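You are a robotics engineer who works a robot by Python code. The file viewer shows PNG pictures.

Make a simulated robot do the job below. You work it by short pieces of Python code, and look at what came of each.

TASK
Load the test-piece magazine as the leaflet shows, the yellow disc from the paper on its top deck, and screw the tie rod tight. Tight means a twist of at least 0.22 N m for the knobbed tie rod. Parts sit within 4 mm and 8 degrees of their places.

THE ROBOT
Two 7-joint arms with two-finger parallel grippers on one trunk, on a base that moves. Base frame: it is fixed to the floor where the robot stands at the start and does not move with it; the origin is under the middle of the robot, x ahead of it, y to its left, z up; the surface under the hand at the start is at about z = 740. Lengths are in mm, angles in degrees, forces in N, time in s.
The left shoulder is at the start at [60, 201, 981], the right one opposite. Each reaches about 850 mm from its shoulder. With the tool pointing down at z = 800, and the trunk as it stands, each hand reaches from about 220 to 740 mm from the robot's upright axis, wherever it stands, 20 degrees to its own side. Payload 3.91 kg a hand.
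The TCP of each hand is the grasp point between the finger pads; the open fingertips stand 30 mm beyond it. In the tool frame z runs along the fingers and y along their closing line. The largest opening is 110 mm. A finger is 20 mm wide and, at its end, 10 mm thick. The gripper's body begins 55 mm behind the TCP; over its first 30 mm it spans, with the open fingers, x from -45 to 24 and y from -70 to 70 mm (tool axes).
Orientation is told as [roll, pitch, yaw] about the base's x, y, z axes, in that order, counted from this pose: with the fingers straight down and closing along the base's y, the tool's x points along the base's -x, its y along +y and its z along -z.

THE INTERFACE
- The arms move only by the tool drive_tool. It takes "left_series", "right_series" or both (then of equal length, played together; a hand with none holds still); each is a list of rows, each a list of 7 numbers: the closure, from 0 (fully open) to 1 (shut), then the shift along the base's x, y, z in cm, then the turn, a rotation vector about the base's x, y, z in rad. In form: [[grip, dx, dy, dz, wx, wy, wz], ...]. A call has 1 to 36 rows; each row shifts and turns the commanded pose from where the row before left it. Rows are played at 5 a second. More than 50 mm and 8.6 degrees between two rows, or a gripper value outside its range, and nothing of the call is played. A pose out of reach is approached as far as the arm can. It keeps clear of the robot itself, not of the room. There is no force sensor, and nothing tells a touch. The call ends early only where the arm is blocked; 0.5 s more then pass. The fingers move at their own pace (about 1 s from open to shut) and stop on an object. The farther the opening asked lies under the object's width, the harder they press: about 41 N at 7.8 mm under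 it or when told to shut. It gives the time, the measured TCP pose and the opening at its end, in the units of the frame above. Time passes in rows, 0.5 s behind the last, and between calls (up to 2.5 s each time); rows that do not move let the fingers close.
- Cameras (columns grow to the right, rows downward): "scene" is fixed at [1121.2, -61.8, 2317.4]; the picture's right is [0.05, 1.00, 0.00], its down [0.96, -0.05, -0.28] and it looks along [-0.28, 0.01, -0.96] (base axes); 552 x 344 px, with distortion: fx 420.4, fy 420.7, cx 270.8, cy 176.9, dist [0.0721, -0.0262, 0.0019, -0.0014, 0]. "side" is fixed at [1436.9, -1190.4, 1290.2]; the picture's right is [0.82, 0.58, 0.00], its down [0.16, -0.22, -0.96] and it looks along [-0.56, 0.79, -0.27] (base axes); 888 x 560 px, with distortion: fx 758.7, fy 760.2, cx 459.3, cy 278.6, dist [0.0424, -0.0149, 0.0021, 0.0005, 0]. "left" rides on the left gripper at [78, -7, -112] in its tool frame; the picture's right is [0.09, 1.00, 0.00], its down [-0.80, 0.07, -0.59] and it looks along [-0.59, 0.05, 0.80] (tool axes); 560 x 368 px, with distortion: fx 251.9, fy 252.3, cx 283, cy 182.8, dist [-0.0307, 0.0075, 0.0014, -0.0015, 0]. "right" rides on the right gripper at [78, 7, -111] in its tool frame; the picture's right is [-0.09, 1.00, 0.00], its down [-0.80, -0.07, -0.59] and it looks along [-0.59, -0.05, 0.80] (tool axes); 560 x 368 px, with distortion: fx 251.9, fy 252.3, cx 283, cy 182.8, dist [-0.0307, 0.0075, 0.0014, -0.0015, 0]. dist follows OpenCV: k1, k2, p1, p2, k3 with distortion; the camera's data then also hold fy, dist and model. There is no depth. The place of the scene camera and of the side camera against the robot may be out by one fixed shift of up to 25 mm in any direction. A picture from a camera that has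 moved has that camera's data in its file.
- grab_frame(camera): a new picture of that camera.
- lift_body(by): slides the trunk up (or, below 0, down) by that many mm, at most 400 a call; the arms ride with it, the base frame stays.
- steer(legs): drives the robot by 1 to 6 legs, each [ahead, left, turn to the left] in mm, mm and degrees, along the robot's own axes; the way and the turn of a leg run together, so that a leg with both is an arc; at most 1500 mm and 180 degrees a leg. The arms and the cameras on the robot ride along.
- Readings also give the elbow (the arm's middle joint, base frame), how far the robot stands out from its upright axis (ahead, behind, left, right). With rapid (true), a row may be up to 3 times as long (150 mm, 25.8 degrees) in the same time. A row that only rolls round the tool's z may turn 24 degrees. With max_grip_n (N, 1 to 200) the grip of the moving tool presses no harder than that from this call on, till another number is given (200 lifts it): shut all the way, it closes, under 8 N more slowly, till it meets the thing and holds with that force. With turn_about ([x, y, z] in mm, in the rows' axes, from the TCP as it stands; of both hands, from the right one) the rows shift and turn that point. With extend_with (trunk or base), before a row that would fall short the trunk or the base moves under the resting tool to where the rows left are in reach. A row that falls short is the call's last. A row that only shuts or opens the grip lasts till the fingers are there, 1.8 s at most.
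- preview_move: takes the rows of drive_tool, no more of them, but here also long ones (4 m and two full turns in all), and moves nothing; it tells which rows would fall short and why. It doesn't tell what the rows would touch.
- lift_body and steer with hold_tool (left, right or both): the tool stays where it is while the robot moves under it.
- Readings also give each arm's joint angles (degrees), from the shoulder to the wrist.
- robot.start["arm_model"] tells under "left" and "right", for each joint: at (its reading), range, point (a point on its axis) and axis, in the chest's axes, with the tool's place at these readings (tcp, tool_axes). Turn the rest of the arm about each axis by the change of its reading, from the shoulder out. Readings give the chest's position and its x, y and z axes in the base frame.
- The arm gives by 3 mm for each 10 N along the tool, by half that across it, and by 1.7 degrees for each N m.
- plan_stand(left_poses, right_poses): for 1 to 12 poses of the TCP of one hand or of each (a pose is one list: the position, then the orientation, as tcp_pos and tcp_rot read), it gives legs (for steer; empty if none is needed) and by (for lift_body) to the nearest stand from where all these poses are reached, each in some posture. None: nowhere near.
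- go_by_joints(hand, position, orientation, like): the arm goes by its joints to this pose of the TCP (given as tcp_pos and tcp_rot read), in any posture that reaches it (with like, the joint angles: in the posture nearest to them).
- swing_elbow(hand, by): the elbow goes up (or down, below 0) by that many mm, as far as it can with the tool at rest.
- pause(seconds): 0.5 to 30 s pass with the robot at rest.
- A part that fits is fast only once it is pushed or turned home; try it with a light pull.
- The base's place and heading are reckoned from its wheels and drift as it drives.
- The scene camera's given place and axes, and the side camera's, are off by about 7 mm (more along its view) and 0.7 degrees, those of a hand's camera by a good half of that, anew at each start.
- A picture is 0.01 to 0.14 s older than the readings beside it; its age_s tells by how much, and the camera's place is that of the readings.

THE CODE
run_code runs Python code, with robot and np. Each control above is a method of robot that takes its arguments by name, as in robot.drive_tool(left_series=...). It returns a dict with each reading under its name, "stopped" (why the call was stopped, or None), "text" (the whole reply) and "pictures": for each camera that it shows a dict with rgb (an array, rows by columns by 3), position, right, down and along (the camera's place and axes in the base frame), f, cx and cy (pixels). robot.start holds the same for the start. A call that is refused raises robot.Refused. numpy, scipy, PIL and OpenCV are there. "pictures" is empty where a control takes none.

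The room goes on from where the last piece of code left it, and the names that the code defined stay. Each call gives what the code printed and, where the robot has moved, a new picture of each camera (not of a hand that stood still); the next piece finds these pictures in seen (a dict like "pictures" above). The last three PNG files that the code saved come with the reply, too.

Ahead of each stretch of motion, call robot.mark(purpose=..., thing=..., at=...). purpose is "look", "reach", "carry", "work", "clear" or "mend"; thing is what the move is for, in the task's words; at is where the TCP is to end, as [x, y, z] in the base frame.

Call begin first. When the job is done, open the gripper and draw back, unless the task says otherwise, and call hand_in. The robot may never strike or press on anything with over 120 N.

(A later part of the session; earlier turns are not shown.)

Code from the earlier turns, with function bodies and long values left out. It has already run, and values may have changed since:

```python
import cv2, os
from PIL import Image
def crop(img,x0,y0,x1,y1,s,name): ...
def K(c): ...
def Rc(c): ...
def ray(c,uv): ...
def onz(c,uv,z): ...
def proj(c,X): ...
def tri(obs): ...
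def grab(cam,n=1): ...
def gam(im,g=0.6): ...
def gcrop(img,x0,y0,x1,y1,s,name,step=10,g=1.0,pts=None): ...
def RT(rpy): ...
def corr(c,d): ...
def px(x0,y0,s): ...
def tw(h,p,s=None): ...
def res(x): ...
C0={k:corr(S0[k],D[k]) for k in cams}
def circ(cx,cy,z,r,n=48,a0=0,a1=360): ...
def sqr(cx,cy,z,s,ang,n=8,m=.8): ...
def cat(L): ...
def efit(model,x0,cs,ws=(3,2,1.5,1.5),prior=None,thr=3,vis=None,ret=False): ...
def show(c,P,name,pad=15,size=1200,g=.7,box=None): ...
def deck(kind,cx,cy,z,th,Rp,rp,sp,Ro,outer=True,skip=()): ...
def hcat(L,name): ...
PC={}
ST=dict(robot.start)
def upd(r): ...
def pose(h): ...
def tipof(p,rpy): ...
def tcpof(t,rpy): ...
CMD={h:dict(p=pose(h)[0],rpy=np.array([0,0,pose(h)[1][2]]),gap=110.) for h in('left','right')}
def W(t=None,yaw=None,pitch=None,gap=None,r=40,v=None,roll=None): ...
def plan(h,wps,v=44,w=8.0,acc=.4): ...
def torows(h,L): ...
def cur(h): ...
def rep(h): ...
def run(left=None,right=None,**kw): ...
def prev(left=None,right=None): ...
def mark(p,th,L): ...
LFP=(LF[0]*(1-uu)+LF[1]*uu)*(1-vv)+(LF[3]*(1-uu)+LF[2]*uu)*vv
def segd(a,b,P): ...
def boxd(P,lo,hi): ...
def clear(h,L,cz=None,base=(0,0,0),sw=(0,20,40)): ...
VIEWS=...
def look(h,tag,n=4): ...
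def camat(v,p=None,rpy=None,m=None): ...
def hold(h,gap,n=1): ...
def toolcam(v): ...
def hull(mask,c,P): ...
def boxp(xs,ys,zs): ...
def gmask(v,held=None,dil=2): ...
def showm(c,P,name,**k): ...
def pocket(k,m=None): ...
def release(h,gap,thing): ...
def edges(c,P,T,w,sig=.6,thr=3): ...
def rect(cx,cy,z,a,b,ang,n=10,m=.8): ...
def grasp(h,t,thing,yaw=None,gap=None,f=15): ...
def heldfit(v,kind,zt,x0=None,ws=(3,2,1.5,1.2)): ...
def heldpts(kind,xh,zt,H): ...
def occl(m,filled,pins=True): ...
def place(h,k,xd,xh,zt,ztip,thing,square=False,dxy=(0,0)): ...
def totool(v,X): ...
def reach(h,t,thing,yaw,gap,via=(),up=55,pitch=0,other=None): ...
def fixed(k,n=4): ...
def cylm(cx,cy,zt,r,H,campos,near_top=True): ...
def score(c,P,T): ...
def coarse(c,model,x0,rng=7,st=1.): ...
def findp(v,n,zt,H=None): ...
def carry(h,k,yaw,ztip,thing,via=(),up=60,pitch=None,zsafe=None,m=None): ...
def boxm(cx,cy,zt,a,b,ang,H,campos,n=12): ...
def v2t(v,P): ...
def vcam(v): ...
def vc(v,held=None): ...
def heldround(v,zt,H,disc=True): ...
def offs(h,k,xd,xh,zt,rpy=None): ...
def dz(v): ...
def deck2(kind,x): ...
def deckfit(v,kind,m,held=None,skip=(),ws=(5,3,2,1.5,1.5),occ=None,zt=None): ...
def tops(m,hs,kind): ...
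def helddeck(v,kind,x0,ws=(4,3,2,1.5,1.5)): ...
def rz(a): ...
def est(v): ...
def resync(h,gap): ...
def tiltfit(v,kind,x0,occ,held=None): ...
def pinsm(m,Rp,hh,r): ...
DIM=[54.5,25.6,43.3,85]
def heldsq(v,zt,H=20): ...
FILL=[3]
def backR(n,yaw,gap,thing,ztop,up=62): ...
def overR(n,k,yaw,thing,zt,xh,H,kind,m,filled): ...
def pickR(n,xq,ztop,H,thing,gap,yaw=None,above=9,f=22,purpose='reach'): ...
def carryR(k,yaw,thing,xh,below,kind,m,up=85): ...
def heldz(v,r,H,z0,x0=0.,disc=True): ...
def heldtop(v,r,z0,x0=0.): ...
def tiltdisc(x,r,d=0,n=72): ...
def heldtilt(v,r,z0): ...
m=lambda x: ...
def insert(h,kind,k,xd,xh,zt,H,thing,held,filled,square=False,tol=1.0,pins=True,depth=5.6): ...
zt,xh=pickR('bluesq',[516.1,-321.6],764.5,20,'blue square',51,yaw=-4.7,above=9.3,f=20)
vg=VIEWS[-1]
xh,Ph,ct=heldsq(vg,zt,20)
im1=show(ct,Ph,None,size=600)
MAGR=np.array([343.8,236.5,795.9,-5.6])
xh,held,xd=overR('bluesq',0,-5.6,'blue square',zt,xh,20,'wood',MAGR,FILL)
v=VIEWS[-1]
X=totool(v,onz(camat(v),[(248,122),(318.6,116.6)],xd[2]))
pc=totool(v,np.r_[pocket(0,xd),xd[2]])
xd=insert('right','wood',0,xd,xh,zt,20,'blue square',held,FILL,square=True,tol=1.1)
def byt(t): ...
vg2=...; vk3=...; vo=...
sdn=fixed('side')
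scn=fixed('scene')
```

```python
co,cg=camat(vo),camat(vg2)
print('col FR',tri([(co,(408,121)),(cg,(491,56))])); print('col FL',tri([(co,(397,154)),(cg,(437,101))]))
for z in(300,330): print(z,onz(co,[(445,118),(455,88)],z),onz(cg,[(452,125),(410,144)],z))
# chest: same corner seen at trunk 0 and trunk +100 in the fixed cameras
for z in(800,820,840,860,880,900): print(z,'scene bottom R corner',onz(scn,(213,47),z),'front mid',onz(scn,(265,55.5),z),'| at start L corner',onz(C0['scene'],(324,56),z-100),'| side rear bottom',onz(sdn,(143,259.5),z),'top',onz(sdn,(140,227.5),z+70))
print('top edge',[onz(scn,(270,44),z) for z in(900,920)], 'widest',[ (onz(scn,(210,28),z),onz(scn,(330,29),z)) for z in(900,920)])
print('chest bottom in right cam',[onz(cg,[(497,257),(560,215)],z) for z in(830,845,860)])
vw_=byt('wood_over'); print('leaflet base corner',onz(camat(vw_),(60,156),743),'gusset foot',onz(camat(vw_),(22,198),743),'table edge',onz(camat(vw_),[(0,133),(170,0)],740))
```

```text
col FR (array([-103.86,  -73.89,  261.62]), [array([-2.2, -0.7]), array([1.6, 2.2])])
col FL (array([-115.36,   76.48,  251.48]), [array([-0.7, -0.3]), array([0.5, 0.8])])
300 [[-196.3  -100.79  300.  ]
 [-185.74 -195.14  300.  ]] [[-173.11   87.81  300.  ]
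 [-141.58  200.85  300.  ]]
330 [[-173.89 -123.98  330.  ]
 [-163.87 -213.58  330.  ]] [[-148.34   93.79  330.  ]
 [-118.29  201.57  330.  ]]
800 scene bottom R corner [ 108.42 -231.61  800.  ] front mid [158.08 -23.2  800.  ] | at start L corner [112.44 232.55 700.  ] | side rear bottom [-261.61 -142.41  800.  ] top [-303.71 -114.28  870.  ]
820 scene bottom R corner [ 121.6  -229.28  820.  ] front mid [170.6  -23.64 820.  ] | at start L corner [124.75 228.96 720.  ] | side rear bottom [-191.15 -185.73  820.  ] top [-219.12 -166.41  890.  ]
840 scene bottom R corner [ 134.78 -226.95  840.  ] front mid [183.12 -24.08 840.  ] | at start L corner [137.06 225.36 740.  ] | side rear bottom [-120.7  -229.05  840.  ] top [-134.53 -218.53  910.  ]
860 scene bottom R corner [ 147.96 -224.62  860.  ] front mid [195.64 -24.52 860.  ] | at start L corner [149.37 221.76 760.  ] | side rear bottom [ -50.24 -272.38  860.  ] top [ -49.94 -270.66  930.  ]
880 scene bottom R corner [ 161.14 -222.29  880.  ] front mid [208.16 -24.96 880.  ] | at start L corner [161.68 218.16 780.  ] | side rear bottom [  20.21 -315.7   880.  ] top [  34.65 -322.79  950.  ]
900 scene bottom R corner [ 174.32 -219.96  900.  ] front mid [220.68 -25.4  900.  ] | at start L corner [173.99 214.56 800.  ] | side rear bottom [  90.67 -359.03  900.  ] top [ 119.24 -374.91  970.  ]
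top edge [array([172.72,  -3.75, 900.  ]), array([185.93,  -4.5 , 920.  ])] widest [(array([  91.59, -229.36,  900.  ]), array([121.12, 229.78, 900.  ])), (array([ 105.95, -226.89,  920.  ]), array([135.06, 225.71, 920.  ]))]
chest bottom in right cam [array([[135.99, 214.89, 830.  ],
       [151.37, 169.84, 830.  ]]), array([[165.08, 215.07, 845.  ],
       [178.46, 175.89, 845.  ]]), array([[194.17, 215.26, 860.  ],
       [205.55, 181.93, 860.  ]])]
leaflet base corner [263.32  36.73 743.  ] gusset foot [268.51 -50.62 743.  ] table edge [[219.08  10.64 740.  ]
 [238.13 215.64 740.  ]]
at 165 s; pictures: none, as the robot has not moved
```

```python
print('chair wheels',onz(scn,(399,58),25),onz(camat(byt('wood_hover')),(520,47),25),onz(camat(byt('k1_hover')),(484,123),25),onz(camat(byt('silver_over')),[(510,86),(458,205)],25))
print('chair back top',tri([(sdn,(385,167)),(scn,(440,5))]),'back lower',onz(scn,[(416,38),(422,48)],600))
CH=np.array([[182,0],[176,80],[160,160],[133,228],[-135,228],[-135,-228],[133,-228],[160,-160],[176,-80]],np.float32)
def arc(b0,leg,n=20):
    b=np.array(b0,float); out=[b.copy()]
    for i in range(n):
        b[:2]+=rz(b[2]+leg[2]/n/2)@np.array(leg[:2])/n; b[2]+=leg[2]/n; out.append(b.copy())
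    return out
def legfor(b0,b1):
    th=b1[2]-b0[2]; d=rz(-b0[2]-th/2)@(np.array(b1[:2])-b0[:2]); return [float(d[0]/np.sinc(th/360)),float(d[1]/np.sinc(th/360)),float(th)]
GUS=np.array([[266,-50],[262,-100],[240,-340]])
def sweep(b0,leg,hands):
    o=[]
    for b in arc(b0,leg):
        loc=lambda P:(np.array(P)[:,:2]-b[:2])@rz(b[2])
        d1=min(-cv2.pointPolygonTest(CH,(float(p[0]),float(p[1])),True) for p in np.vstack([loc(LFP[(LFP[:,2]>870)&(LFP[:,2]<985)]),loc(GUS)]))
        d2=min(np.linalg.norm(loc(LFP[LFP[:,2]>940])-c_,axis=1).min()-85 for c_ in([59,170],[59,-170],[0,0]))
        base=np.array([[-287,200],[-200,290],[200,290],[290,200]])@rz(b[2]).T+b[:2]
        o.append([d1,d2,base[:,1].max()])
    o=np.array(o); print('leg',np.round(leg,1),'end',b,'chest-leaflet %.0f arm bases-leaflet %.0f base max y %.0f'%(o[:,0].min(),o[:,1].min(),o[:,2].max()))
    for h,q in hands.items():
        for b in arc(b0,leg,3): clear(h,[np.r_[b[:2]+rz(b[2])@np.array(q[:2]),q[2],0,0,q[3]+b[2],50]],cz=1131,base=b,sw=(0,25,50))
B=np.array([135,165,-42.]); leg1=legfor(np.array([.9,.9,0]),B); sweep([.9,.9,0],leg1,dict(right=(560,-20,900,-5)))
sweep(B,legfor(B,np.array([35,0,0.])),{})
```

```text
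chair wheels [-260.7   806.91   25.  ] [-273.46  822.47   25.  ] [-283.97  821.85   25.  ] [[-283.83  822.68   25.  ]
 [ -50.07 1346.19   25.  ]]
chair back top (array([ -3.63, 599.77, 944.08]), [array([27.6,  7.1]), array([-13.9, -17.6])]) back lower [[-14.96 680.17 600.  ]
 [ 38.48 699.8  600.  ]]
leg [ 67.9 205.8 -42. ] end [135.01 165.01 -42.  ] chest-leaflet 48 arm bases-leaflet 132 base max y 514
right leaflet clearance hand 143 (row 0) arm 141 (row 0); shoulder-wrist 532..532; rows 1
right leaflet clearance hand 152 (row 0) arm 152 (row 0); shoulder-wrist 532..532; rows 1
right leaflet clearance hand 152 (row 0) arm 163 (row 0); shoulder-wrist 532..532; rows 1
right leaflet clearance hand 134 (row 0) arm 170 (row 0); shoulder-wrist 532..532; rows 1
leg [ -35.  -194.2   42. ] end [34.99 -0.01  0.  ] chest-leaflet 48 arm bases-leaflet 108 base max y 514
at 165 s; pictures: none, as the robot has not moved
```

```python
release('right',47,'blue square'); FILL.append(0)
t0=cur('right')[:3]
L=plan('right',[W(t0+[0,0,60],r=30),W((500,190,865),r=70),W((560,-20,860),gap=60)]); clear('right',L,sw=(0,25,50)); mark('clear','blue square',L); run(right=L)
sdn=fixed('side',6); scn=fixed('scene',6)
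xs,q=efit(lambda x:circ(x[0],x[1],x[2],85,90),[344.5,233.3,797],[sdn,scn],ws=(1.5,1,1),prior=[5,5,1]); print(xs,q)
MS=np.array([344.5,233.3,797.2,-5.4]); Pt=tops(MS,{0:20,1:21,2:16,3:20,4:21},'wood')
show(sdn,Pt,'b.png',pad=10); show(scn,Pt,'c.png',pad=8,size=700); FIXW=dict(side=sdn,scene=scn)
```

```text
right tip [396.5  233.44 801.3 ] rpy [-0.1 -0.2 -4.9] gap 47.1 | meas-cmd [-1.13  2.71  1.81] [-0.12 -0.19  0.07] 
   j [-54.2, 79.4, -8.3, 65.4, -5.7, 51.2, 60.6] elbow [253.6, 29.8, 1231.4] chest z 1081.3 t 165.6
right leaflet clearance hand 101 (row 7) arm 86 (row 0); shoulder-wrist 532..575; rows 11
right tip [558.24 -19.27 862.7 ] rpy [-0.3 -0.3 -4.9] gap 62.2 | meas-cmd [-1.9  0.9  2.7] [-0.32 -0.27  0.07] 
   j [-26.6, 61.4, -12.0, 71.7, -10.6, 54.8, 31.5] elbow [325.5, -132.7, 1278.4] chest z 1082.2 t 168.5
[344.88 232.34 798.13] (147, 0.38)
at 169 s; pictures: scene, right, side, b.png, c.png
```

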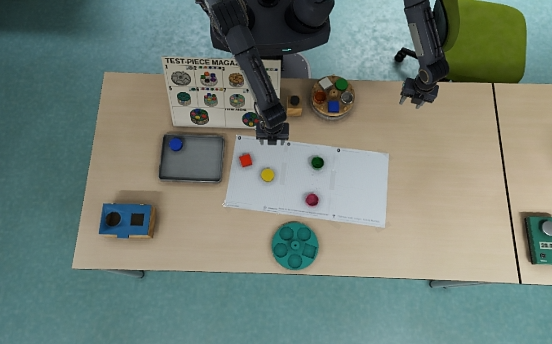

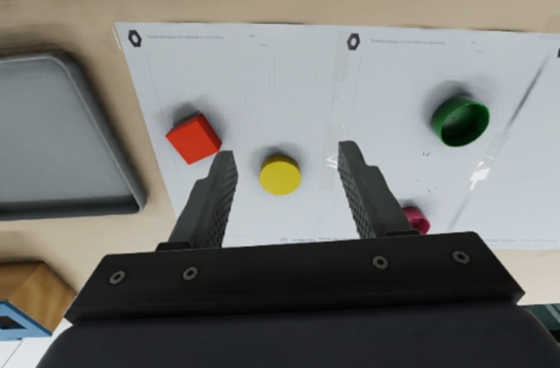

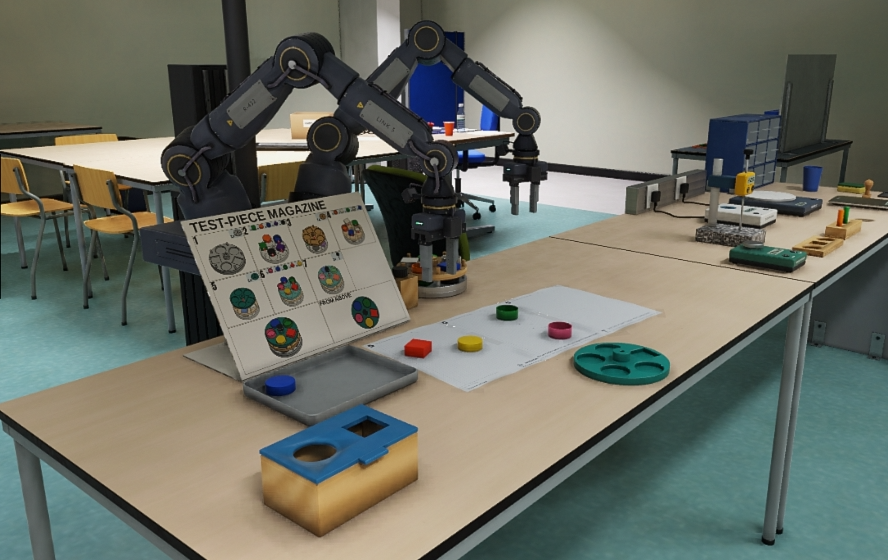

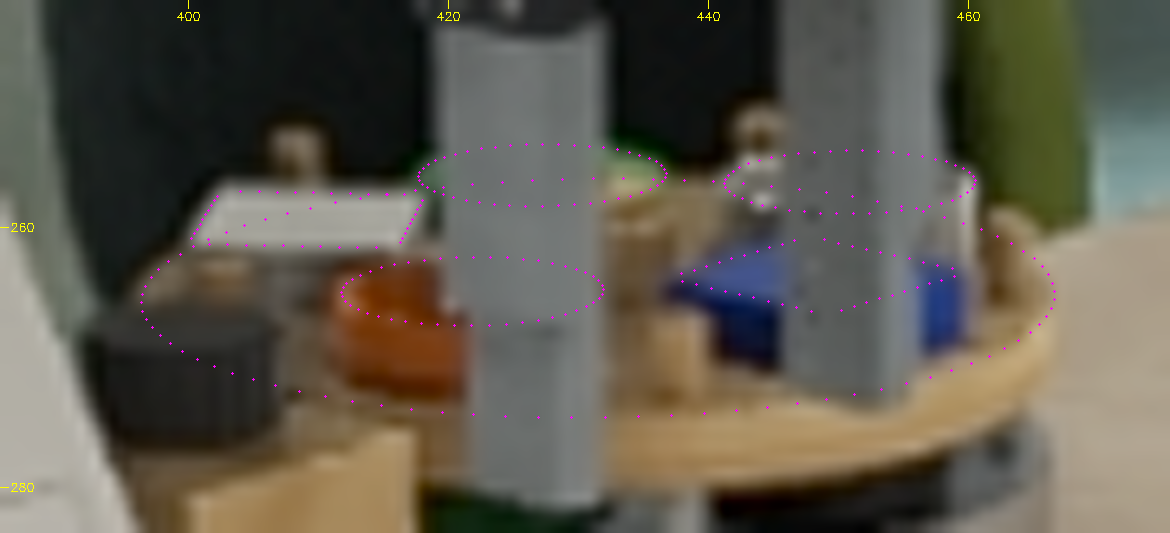

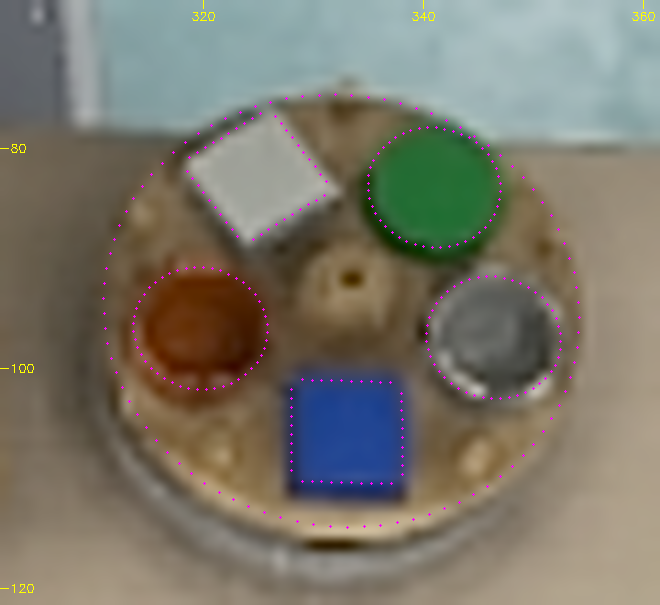

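```python
robot.mark(purpose='reach',thing='teal deck',at=[917,47,785])
r=upd(robot.lift_body(by=50)); print(r['stopped'],ST['chest position'],ST['trunk travel left (down, up)'])
for h in CMD: CMD[h]['p']=CMD[h]['p']+[0,0,50]; rep(h)
def drive(leg,**kw):
    b0=np.array(ST['robot x, y, heading'],float); r=upd(robot.steer(legs=[leg],**kw)); b1=np.array(ST['robot x, y, heading'],float); print('stopped',r['stopped'],b0,'->',b1)
    for h in CMD:
        c=CMD[h]; c['p']=np.r_[b1[:2]+rz(b1[2]-b0[2])@(c['p'][:2]-b0[:2]),c['p'][2]]; c['rpy']=c['rpy']+[0,0,b1[2]-b0[2]]; rep(h)
    return r
r=drive(leg1); print(r['text'])
```

```text
None [2.4, 1.8, 1132.0] [-576.0, 14.0]
left tip [450.25 490.19 947.8 ] rpy [ -0.3   0.2 -20.3] gap 49.8 | meas-cmd [ 0.4  0.3 -2.2] [-0.21  0.29 -0.3 ] 
   j [27.4, 33.0, -8.5, 82.9, -14.8, 54.0, -46.6] elbow [221.8, 379.6, 1366.1] chest z 1132.0 t 169.9
right tip [557.76 -18.65 913.1 ] rpy [ 0.1 -0.1 -4.9] gap 60.0 | meas-cmd [-2.3  1.3  3.1] [ 0.09 -0.11  0.07] 
   j [-26.4, 61.3, -12.1, 71.8, -10.1, 54.6, 31.0] elbow [328.4, -132.8, 1328.3] chest z 1132.0 t 169.9
stopped None [ 0.9  0.9 -0. ] -> [139.3 173.3 -40.8]
left tip [799.6  248.08 948.9 ] rpy [ -0.1  -0.2 -61.1] gap 49.8 | meas-cmd [ 0.75 -1.9  -1.1 ] [-0.22 -0.01 -0.3 ] 
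   j [27.4, 32.6, -8.5, 83.4, -14.8, 53.6, -46.6] elbow [555.6, 311.2, 1371.7] chest z 1130.9 t 172.3
right tip [ 546.57 -208.    913.4 ] rpy [  0.1  -0.1 -45.6] gap 60.0 | meas-cmd [-2.38 -0.15  3.4 ] [-0.   -0.14  0.17] 
   j [-26.4, 61.2, -12.1, 72.0, -10.1, 54.5, 31.0] elbow [295.8, -142.5, 1328.9] chest z 1130.9 t 172.3
time: 172.3
left_tcp_pos: [799.6, 248.2, 978.9]
left_tcp_rot: [-0.1, -0.2, -61.1]
left_finger_gap: 49.8
left_joint angles: [27.4, 32.6, -8.5, 83.4, -14.8, 53.6, -46.6]
left_elbow: [555.6, 311.2, 1371.7]
right_tcp_pos: [546.5, -208.0, 943.4]
right_tcp_rot: [0.1, -0.1, -45.6]
right_finger_gap: 60.0
right_joint angles: [-26.4, 61.2, -12.1, 72.0, -10.1, 54.5, 31.0]
right_elbow: [295.8, -142.5, 1328.9]
trunk travel left (down, up): [-576.0, 14.0]
robot x, y, heading: [139.3, 173.3, -40.8]
stands out: [610.0, 287.0, 552.0, 294.0]
chest position: [140.0, 169.8, 1130.9]
chest axes: [[0.7562, -0.6543, -0.0021], [0.6543, 0.7562, -0.001], [0.0023, -0.0007, 1.0]]
at 172 s; pictures: scene, right, left, side
```

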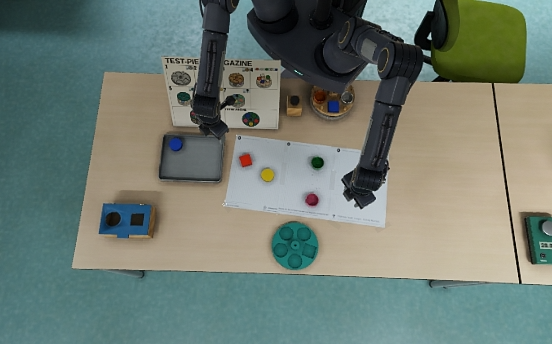

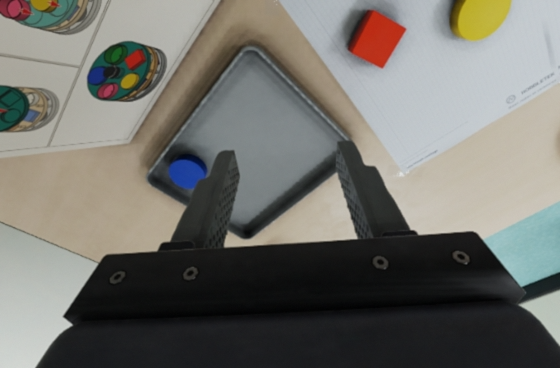

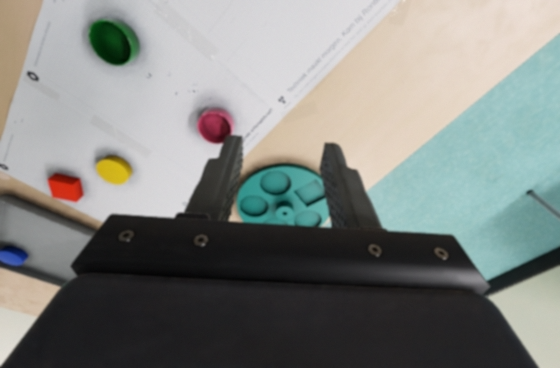

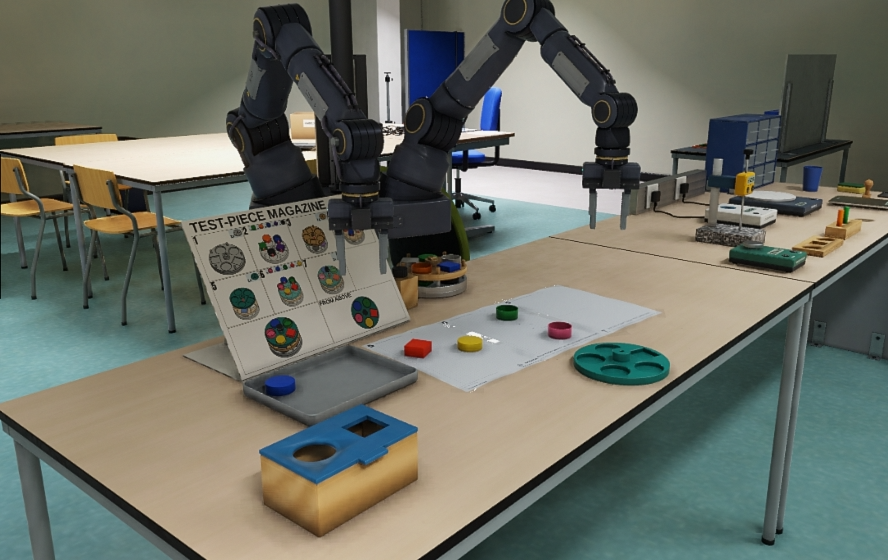

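```python
v=look('left','B_left'); vr=look('right','B_right'); c=vc(v)
m=lambda x:deck('teal',x[0],x[1],752.5-dz(v),x[2],*DIM); x0=coarse(c,m,np.array([922,45,-5.]),rng=24,st=2); xT,q=efit(m,x0,[c],ws=(2,1.5,1)); print('teal',xT,q)
for n,z in(('pink',761),('greencap',761),('yellow',756.3)):
    mm=lambda x:cylm(x[0],x[1],z-dz(v),23.6,16 if n=='yellow' else 21,c['position'],n=='yellow'); x0=coarse(c,mm,PC[n][:2].copy(),rng=20,st=1.5); print(n,efit(mm,x0,[c],ws=(1.5,1)),PC[n][:2])
BASE=np.array(ST['robot x, y, heading'],float)
L=plan('left',[W((xT[0]-25,xT[1]+18,850),yaw=-26,pitch=-10,gap=48,r=45),W((xT[0]-3,xT[1]+1,792),yaw=-21,v=28)]); clear('left',L,base=BASE); prev(left=L)
Lt=plan('left',[W((xT[0],xT[1],756),yaw=-21,pitch=-10)]); clear('left',Lt[-1:],base=BASE); prev(left=Lt)
showm(c,m(xT)[0],'a.png',size=800)
```

```text
teal [925.83  66.24  -3.5 ] (136, 0.2)
pink (array([758.91, 139.47]), (43, 0.2)) [754.48 120.26]
greencap (array([611.63, 169.  ]), (56, 0.16)) [608.5  153.39]
yellow (array([652.41, -26.05]), (67, 0.09)) [646.09 -41.46]
left leaflet clearance hand 379 (row 9) arm 225 (row 9); shoulder-wrist 490..614; rows 10
left 10 rows: every row is in reach
left leaflet clearance hand 369 (row 0) arm 222 (row 0); shoulder-wrist 624..624; rows 1
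left 10 rows: every row is in reach
at 172 s; pictures: scene, side, a.png
```

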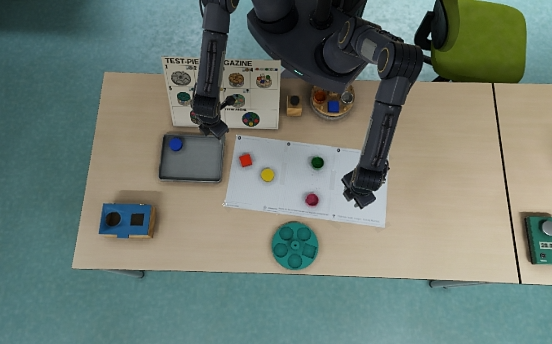

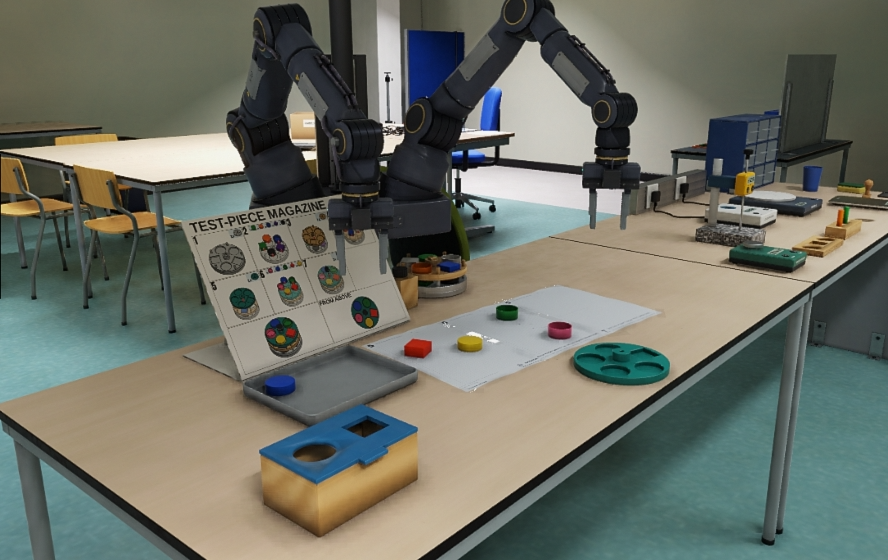

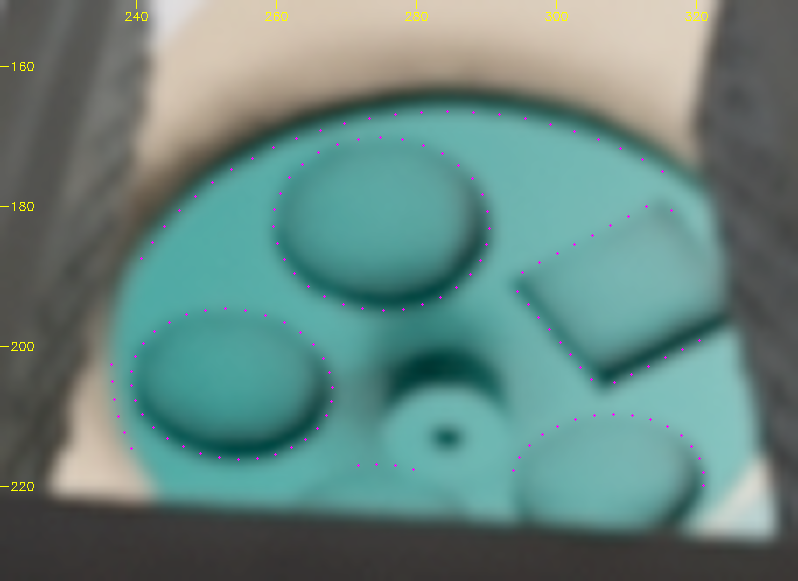

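```python
mark('reach','teal deck',L); run(left=L)
v=look('left','teal_hover'); m0=np.array([xT[0],xT[1],752.5,xT[2]]); xT2,c=deckfit(v,'teal',m0,zt=752.7,occ=occl(m0,[],False))
showm(c,deck('teal',*xT2,*DIM)[0],'a.png',size=1100)
```

```text
left tip [924.22  63.85 792.05] rpy [  0.   -9.9 -21. ] gap 52.6 | meas-cmd [ 1.43 -3.41  0.06] [ 0.04  0.09 -0.  ] 
   j [18.2, 74.3, -15.4, 39.1, -4.6, 49.6, 0.3] elbow [632.3, 175.6, 1185.1] chest z 1130.9 t 176.2
deck [926.91  66.39 752.88  -3.87] (227, 0.37) z expected 752.4
at 176 s; pictures: scene, left, side, a.png
```

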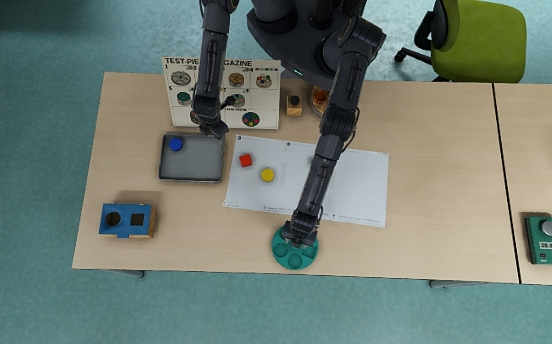

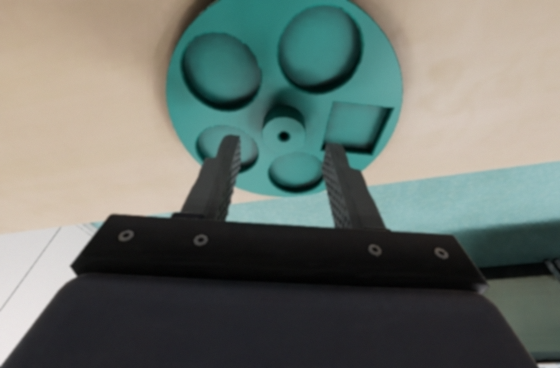

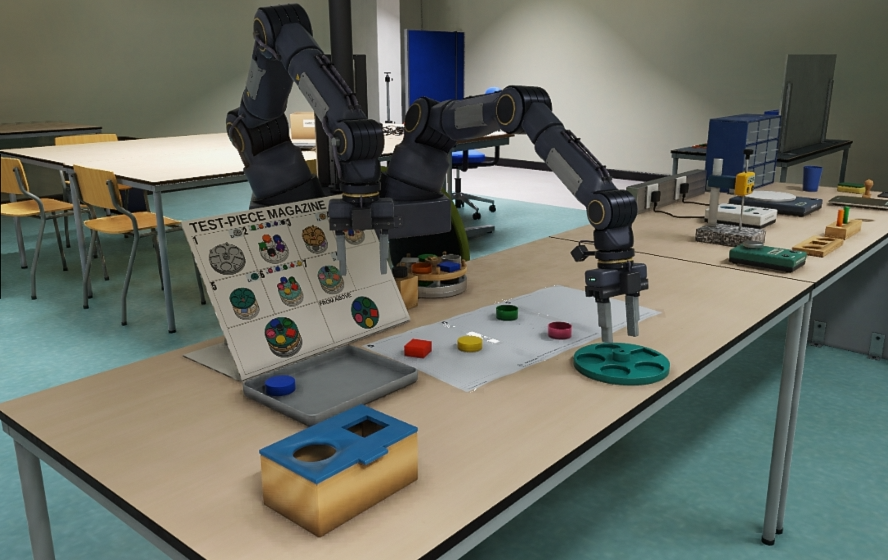

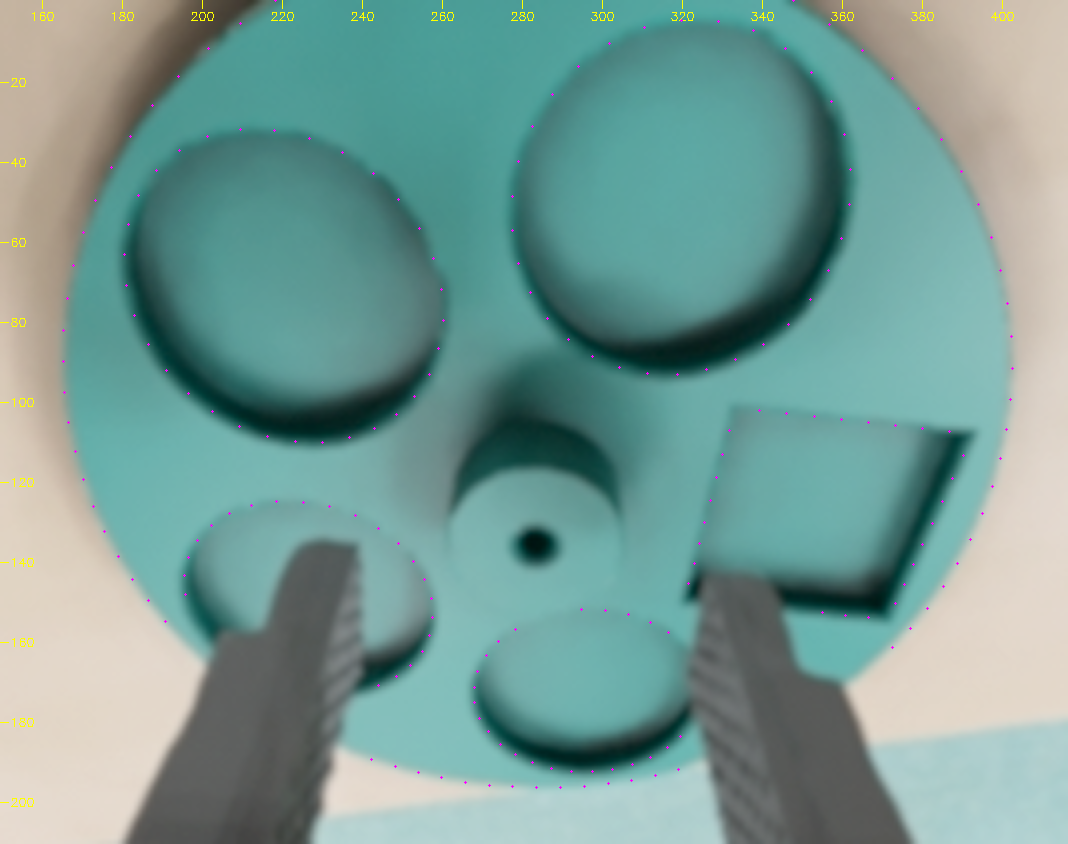

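```python
grasp('left',(926.4,66.0,756),'teal deck',gap=46,f=35)
v=look('left','teal_grip'); hdT,c=helddeck(v,'teal',[0,0,-3.5,xT2[3]+21]); showm(c,deck2('teal',hdT)[0],'a.png',size=1100)
assert 29<v['gap']<33 and abs(hdT[0])<4.5 and hdT[2]>-6.5
t0=cur('left')[:3]; tgt=BASE[:2]+rz(BASE[2])@np.array([470,330.])
L=plan('left',[W(t0+[-4,1,70],r=35,v=22),W(np.r_[tgt,885],yaw=-42,v=36)],acc=.28); clear('left',L,base=BASE); mark('carry','teal deck',L); run(left=L)
v=look('left','teal_lifted'); hdT2,c=helddeck(v,'teal',hdT)
```

```text
left tip [928.22  64.42 756.78] rpy [  0.1 -10.3 -21.1] gap 31.4 | meas-cmd [ 1.66 -1.57  0.76] [-0.02 -0.32 -0.08] 
   j [20.1, 79.9, -15.0, 33.5, -4.4, 48.9, 0.0] elbow [635.9, 177.1, 1149.6] chest z 1130.9 t 178.2
held deck [-0.03  0.21 -3.65 16.14] (181, 0.36)
left leaflet clearance hand 265 (row 11) arm 222 (row 0); shoulder-wrist 392..623; rows 12
left tip [711.9  114.71 885.55] rpy [ -0.1  -9.9 -42. ] gap 31.4 | meas-cmd [ 1.25 -1.29  0.56] [-0.01  0.14 -0.02] 
   j [6.7, 36.3, -16.3, 106.1, -14.2, 23.2, -9.3] elbow [542.5, 243.1, 1379.4] chest z 1130.9 t 180.9
held deck [ 0.18  0.21 -3.92 16.34] (189, 0.42)
at 181 s; pictures: scene, left, side, a.png
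```

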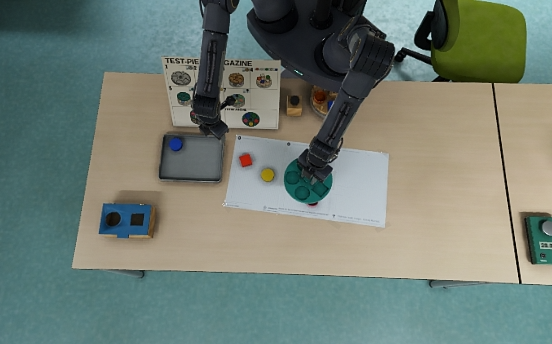

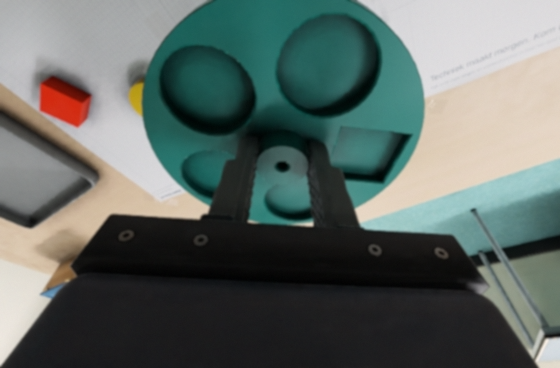

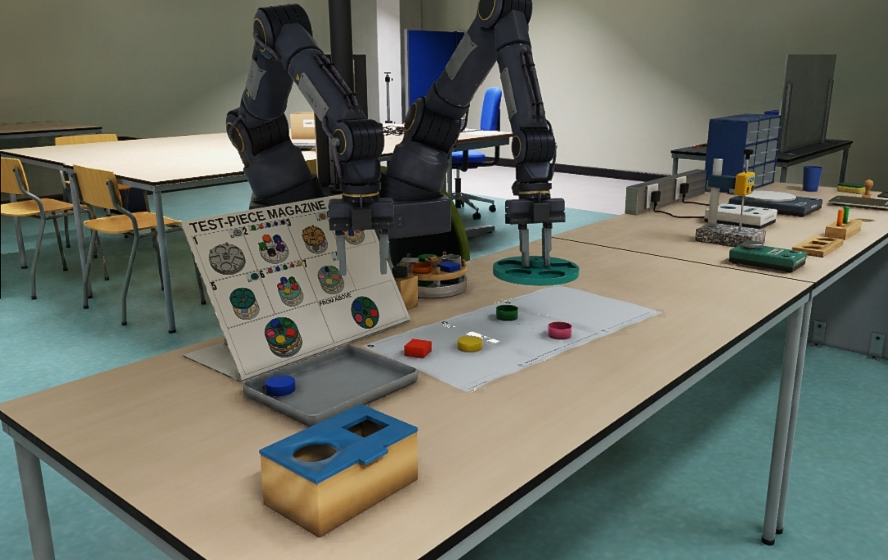

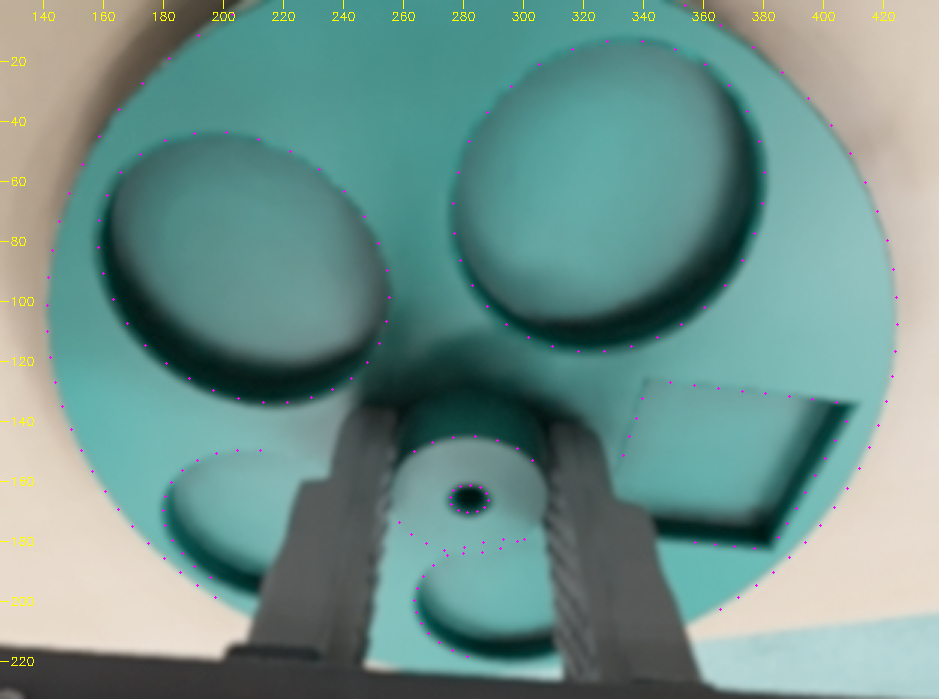

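```python
real=np.array([136.6,170,-42.1]); leg2=legfor(real,np.array([35,0,0.])); sweep(real,leg2,dict(right=(560,-20,913,-5)))
robot.mark(purpose='carry',thing='teal deck',at=[505,330,915])
r=drive(leg2); BASE=np.array(ST['robot x, y, heading'],float)
v=look('left','C_left'); vr=look('right','C_right'); hdT2,c=helddeck(v,'teal',hdT)
c=vc(vr); OB2={}
for n,z in(('pink',761),('greencap',761),('yellow',756.3)):
    mm=lambda x:cylm(x[0],x[1],z-dz(vr),23.6,16 if n=='yellow' else 21,c['position'],n=='yellow'); x0=coarse(c,mm,PC[n][:2].copy(),rng=24,st=1.5); OB2[n]=efit(mm,x0,[c],ws=(1.5,1)); print(n,OB2[n],PC[n][:2])
mm=lambda x:rect(x[0],x[1],760.5-dz(vr),38.8,40,x[2]); x0=coarse(c,mm,np.r_[PC['red'][:2],15.5],rng=24,st=1.5); OB2['red']=efit(mm,x0,[c],ws=(1.5,1)); print(OB2['red'],PC['red'])
```

```text
leg [ -34.5 -199.6   42.1] end [34.99 -0.01 -0.  ] chest-leaflet 50 arm bases-leaflet 108 base max y 519
right leaflet clearance hand 140 (row 0) arm 178 (row 0); shoulder-wrist 532..532; rows 1
right leaflet clearance hand 168 (row 0) arm 163 (row 0); shoulder-wrist 532..532; rows 1
right leaflet clearance hand 178 (row 0) arm 147 (row 0); shoulder-wrist 532..532; rows 1
right leaflet clearance hand 179 (row 0) arm 131 (row 0); shoulder-wrist 532..532; rows 1
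stopped None [139.2 173.2 -40.7] -> [40.1 -3.3 -0.6]
left tip [513.21 322.72 884.17] rpy [  0.  -10.2  -1.9] gap 31.4 | meas-cmd [-1.    1.65 -0.84] [-0.01 -0.2  -0.  ] 
   j [6.4, 36.4, -16.5, 106.1, -14.3, 22.9, -9.1] elbow [299.4, 309.2, 1377.4] chest z 1131.9 t 183.3
right tip [594.6  -28.65 913.3 ] rpy [-0.1  0.  -5.4] gap 60.0 | meas-cmd [-4.32  2.29  3.3 ] [-0.1   0.01  0.27] 
   j [-26.5, 61.3, -12.1, 71.8, -10.1, 54.6, 31.1] elbow [361.4, -142.7, 1331.9] chest z 1131.9 t 183.3
held deck [ 0.17  0.12 -3.8  16.15] (187, 0.46)
pink (array([765.  , 122.27]), (41, 0.1)) [754.48 120.26]
greencap (array([618.6 , 156.35]), (54, 0.14)) [608.5  153.39]
yellow (array([655.53, -39.5 ]), (65, 0.32)) [646.09 -41.46]
(array([ 591.99, -121.26,   15.13]), (35, 0.08)) [ 582.86 -123.83  760.56   38.94   14.86]
at 183 s; pictures: scene, right, left, side
```

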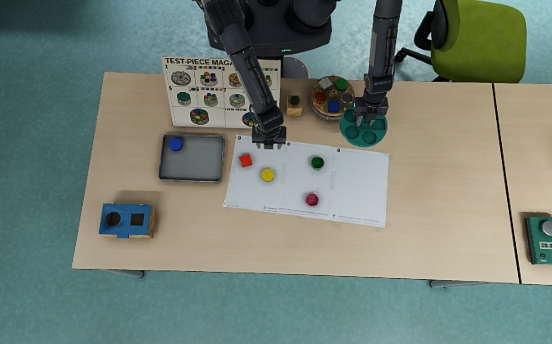

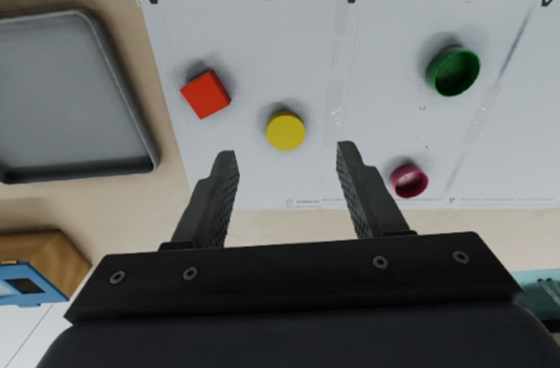

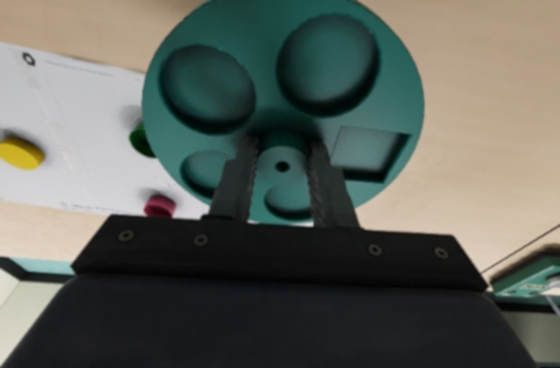

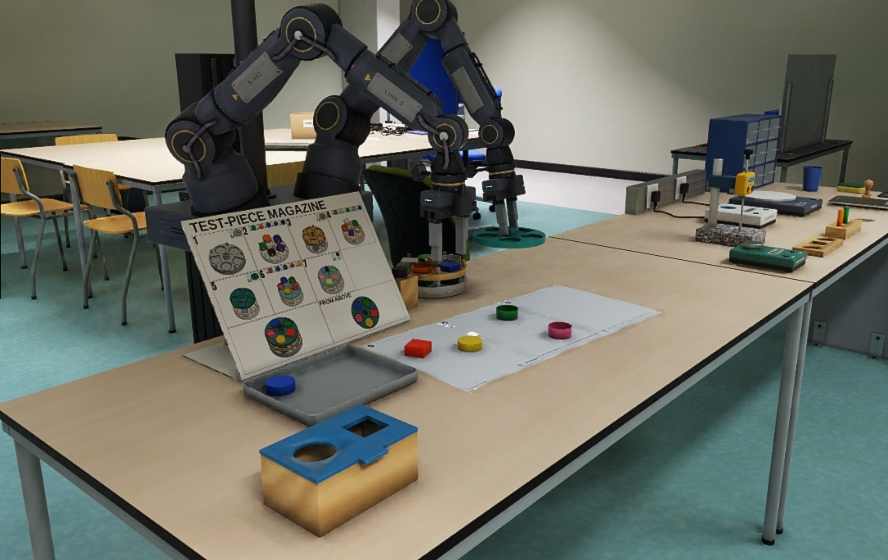

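```python
sdn=fixed('side'); scn=fixed('scene'); q0=cur('left'); dc=np.r_[q0[:2]+rz(q0[5])@hdT2[:2],q0[2]+hdT2[2],q0[5]+hdT2[3]]; print('deck in command frame',dc)
m=lambda x:deck('teal',*x,*DIM); x0=coarse(scn,m,dc-[6,3,0,0],rng=8,st=1); xf,q=efit(m,x0,[sdn,scn],ws=(1.5,1,1),prior=[9,9,3,3]); print('fixed',xf,q,'cmd-fixed',dc-xf)
hcat([show(s,m(xf)[0],None,size=700,pad=8) for s in(sdn,scn)],'a.png')
```

```text
deck in command frame [514.28 321.19 881.2   14.25]
fixed [510.54 317.15 880.9   14.37] (428, 0.28) cmd-fixed [ 3.74  4.04  0.3  -0.13]
at 183 s; pictures: a.png
```

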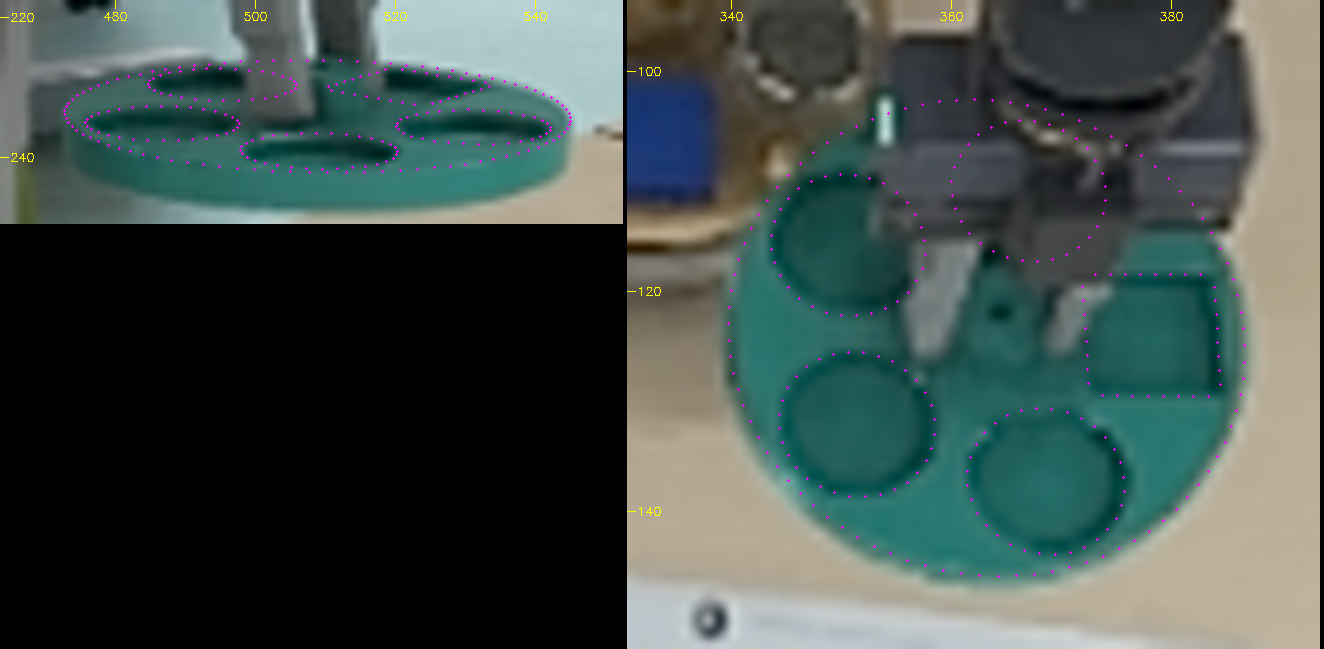

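```python
LFP+=np.array([6,1,0]); _clear=clear
def clear(h,L,cz=None,base=None,sw=(0,20,40)): return _clear(h,L,cz=cz,base=BASE if base is None else base,sw=sw)
vb=byt('bluesq_hover'); cb=camat(vb); xb_,_,_=findp(vb,'bluedisc',760.7-dz(vb)); print('tray rim inner',onz(cb,[(103,85),(125,145),(150,210),(130,74),(200,69)],761))
yaw=-5.4-hdT2[3]; p=np.array([348.2,236.9])-rz(yaw)@hdT2[:2]; t0=cur('left')[:3]
Ll=plan('left',[W(np.r_[p,866],yaw=yaw,r=14,v=30),W(np.r_[p,839],v=12)],acc=.28); clear('left',Ll)
PC['bluedisc'][:2]=xb_[:2]+[7.5,2.5]; P=PC['bluedisc']
Lr=plan('right',[W((575,-300,885),yaw=5,r=80),W((P[0],P[1],825),yaw=8,gap=58,r=25),W((P[0],P[1],787),v=25)]); clear('right',Lr,sw=(0,25,50))
prev(left=Ll); mark('carry','teal deck',Ll); run(left=Ll,right=Lr)
v=look('left','teal_over'); hd2,c=helddeck(v,'teal',hdT2); e=est(v); q0=cur('left'); dc=np.r_[q0[:2]+rz(q0[5])@hd2[:2],q0[2]+hd2[2],q0[5]+hd2[3]]; print('cmd',dc,'+e',dc[:3]+e)
sdn=fixed('side',6); scn=fixed('scene',6)
for nm,cs in(('side',[sdn]),('scene',[scn]),('both',[sdn,scn])):
    xf,q=efit(m,[344.5,233.3,dc[2]+e[2]+1,-5.3],cs,ws=(1.5,1,1),prior=[5,5,1,3]); print(nm,xf,q)
show(sdn,m(xf)[0],'b.png',pad=25); show(scn,m(xf)[0],'c.png',pad=8,size=700)
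```

```text
bluedisc [ 501.68 -391.75   23.8 ] (70, 0.13)
tray rim inner [[ 463.16 -429.88  761.  ]
 [ 504.5  -438.04  761.  ]
 [ 566.65 -449.6   761.  ]
 [ 460.03 -409.81  761.  ]
 [ 464.56 -366.66  761.  ]]
left leaflet clearance hand 128 (row 7) arm 185 (row 9); shoulder-wrist 220..386; rows 10
right leaflet clearance hand 58 (row 12) arm 120 (row 12); shoulder-wrist 458..527; rows 13
left 10 rows: every row is in reach
left tip [347.22 240.93 837.56] rpy [  0.1 -10.1 -21.4] gap 31.4 | meas-cmd [-0.85  4.03 -1.44] [ 0.06 -0.13  0.16] 
   j [-4.7, 40.0, -28.3, 140.0, -24.2, -11.7, -13.7] elbow [316.2, 267.0, 1380.4] chest z 1131.5 t 187.2
right tip [ 505.7  -388.08  789.6 ] rpy [ 0.  -0.2  8.3] gap 58.2 | meas-cmd [-3.58  1.15  2.6 ] [ 0.03 -0.2   0.3 ] 
   j [18.7, 52.5, -11.2, 90.5, -18.5, 30.0, -18.5] elbow [347.3, -359.5, 1293.6] chest z 1131.5 t 187.2
held deck [ 0.15  0.22 -3.68 16.19] (187, 0.38)
tcp-cmd [-0.85  4.03 -1.44] cam-cmd [-1.49  2.33 -0.47]
cmd [348.22 237.   835.32  -5.36] +e [347.11 240.36 834.27]
side [347.17 232.75 835.06  -5.69] (221, 0.3)
scene [346.42 235.52 835.3   -4.91] (208, 0.16)
both [345.63 235.61 834.26  -5.04] (423, 0.25)
at 187 s; pictures: scene, right, left, side, b.png, c.png
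```

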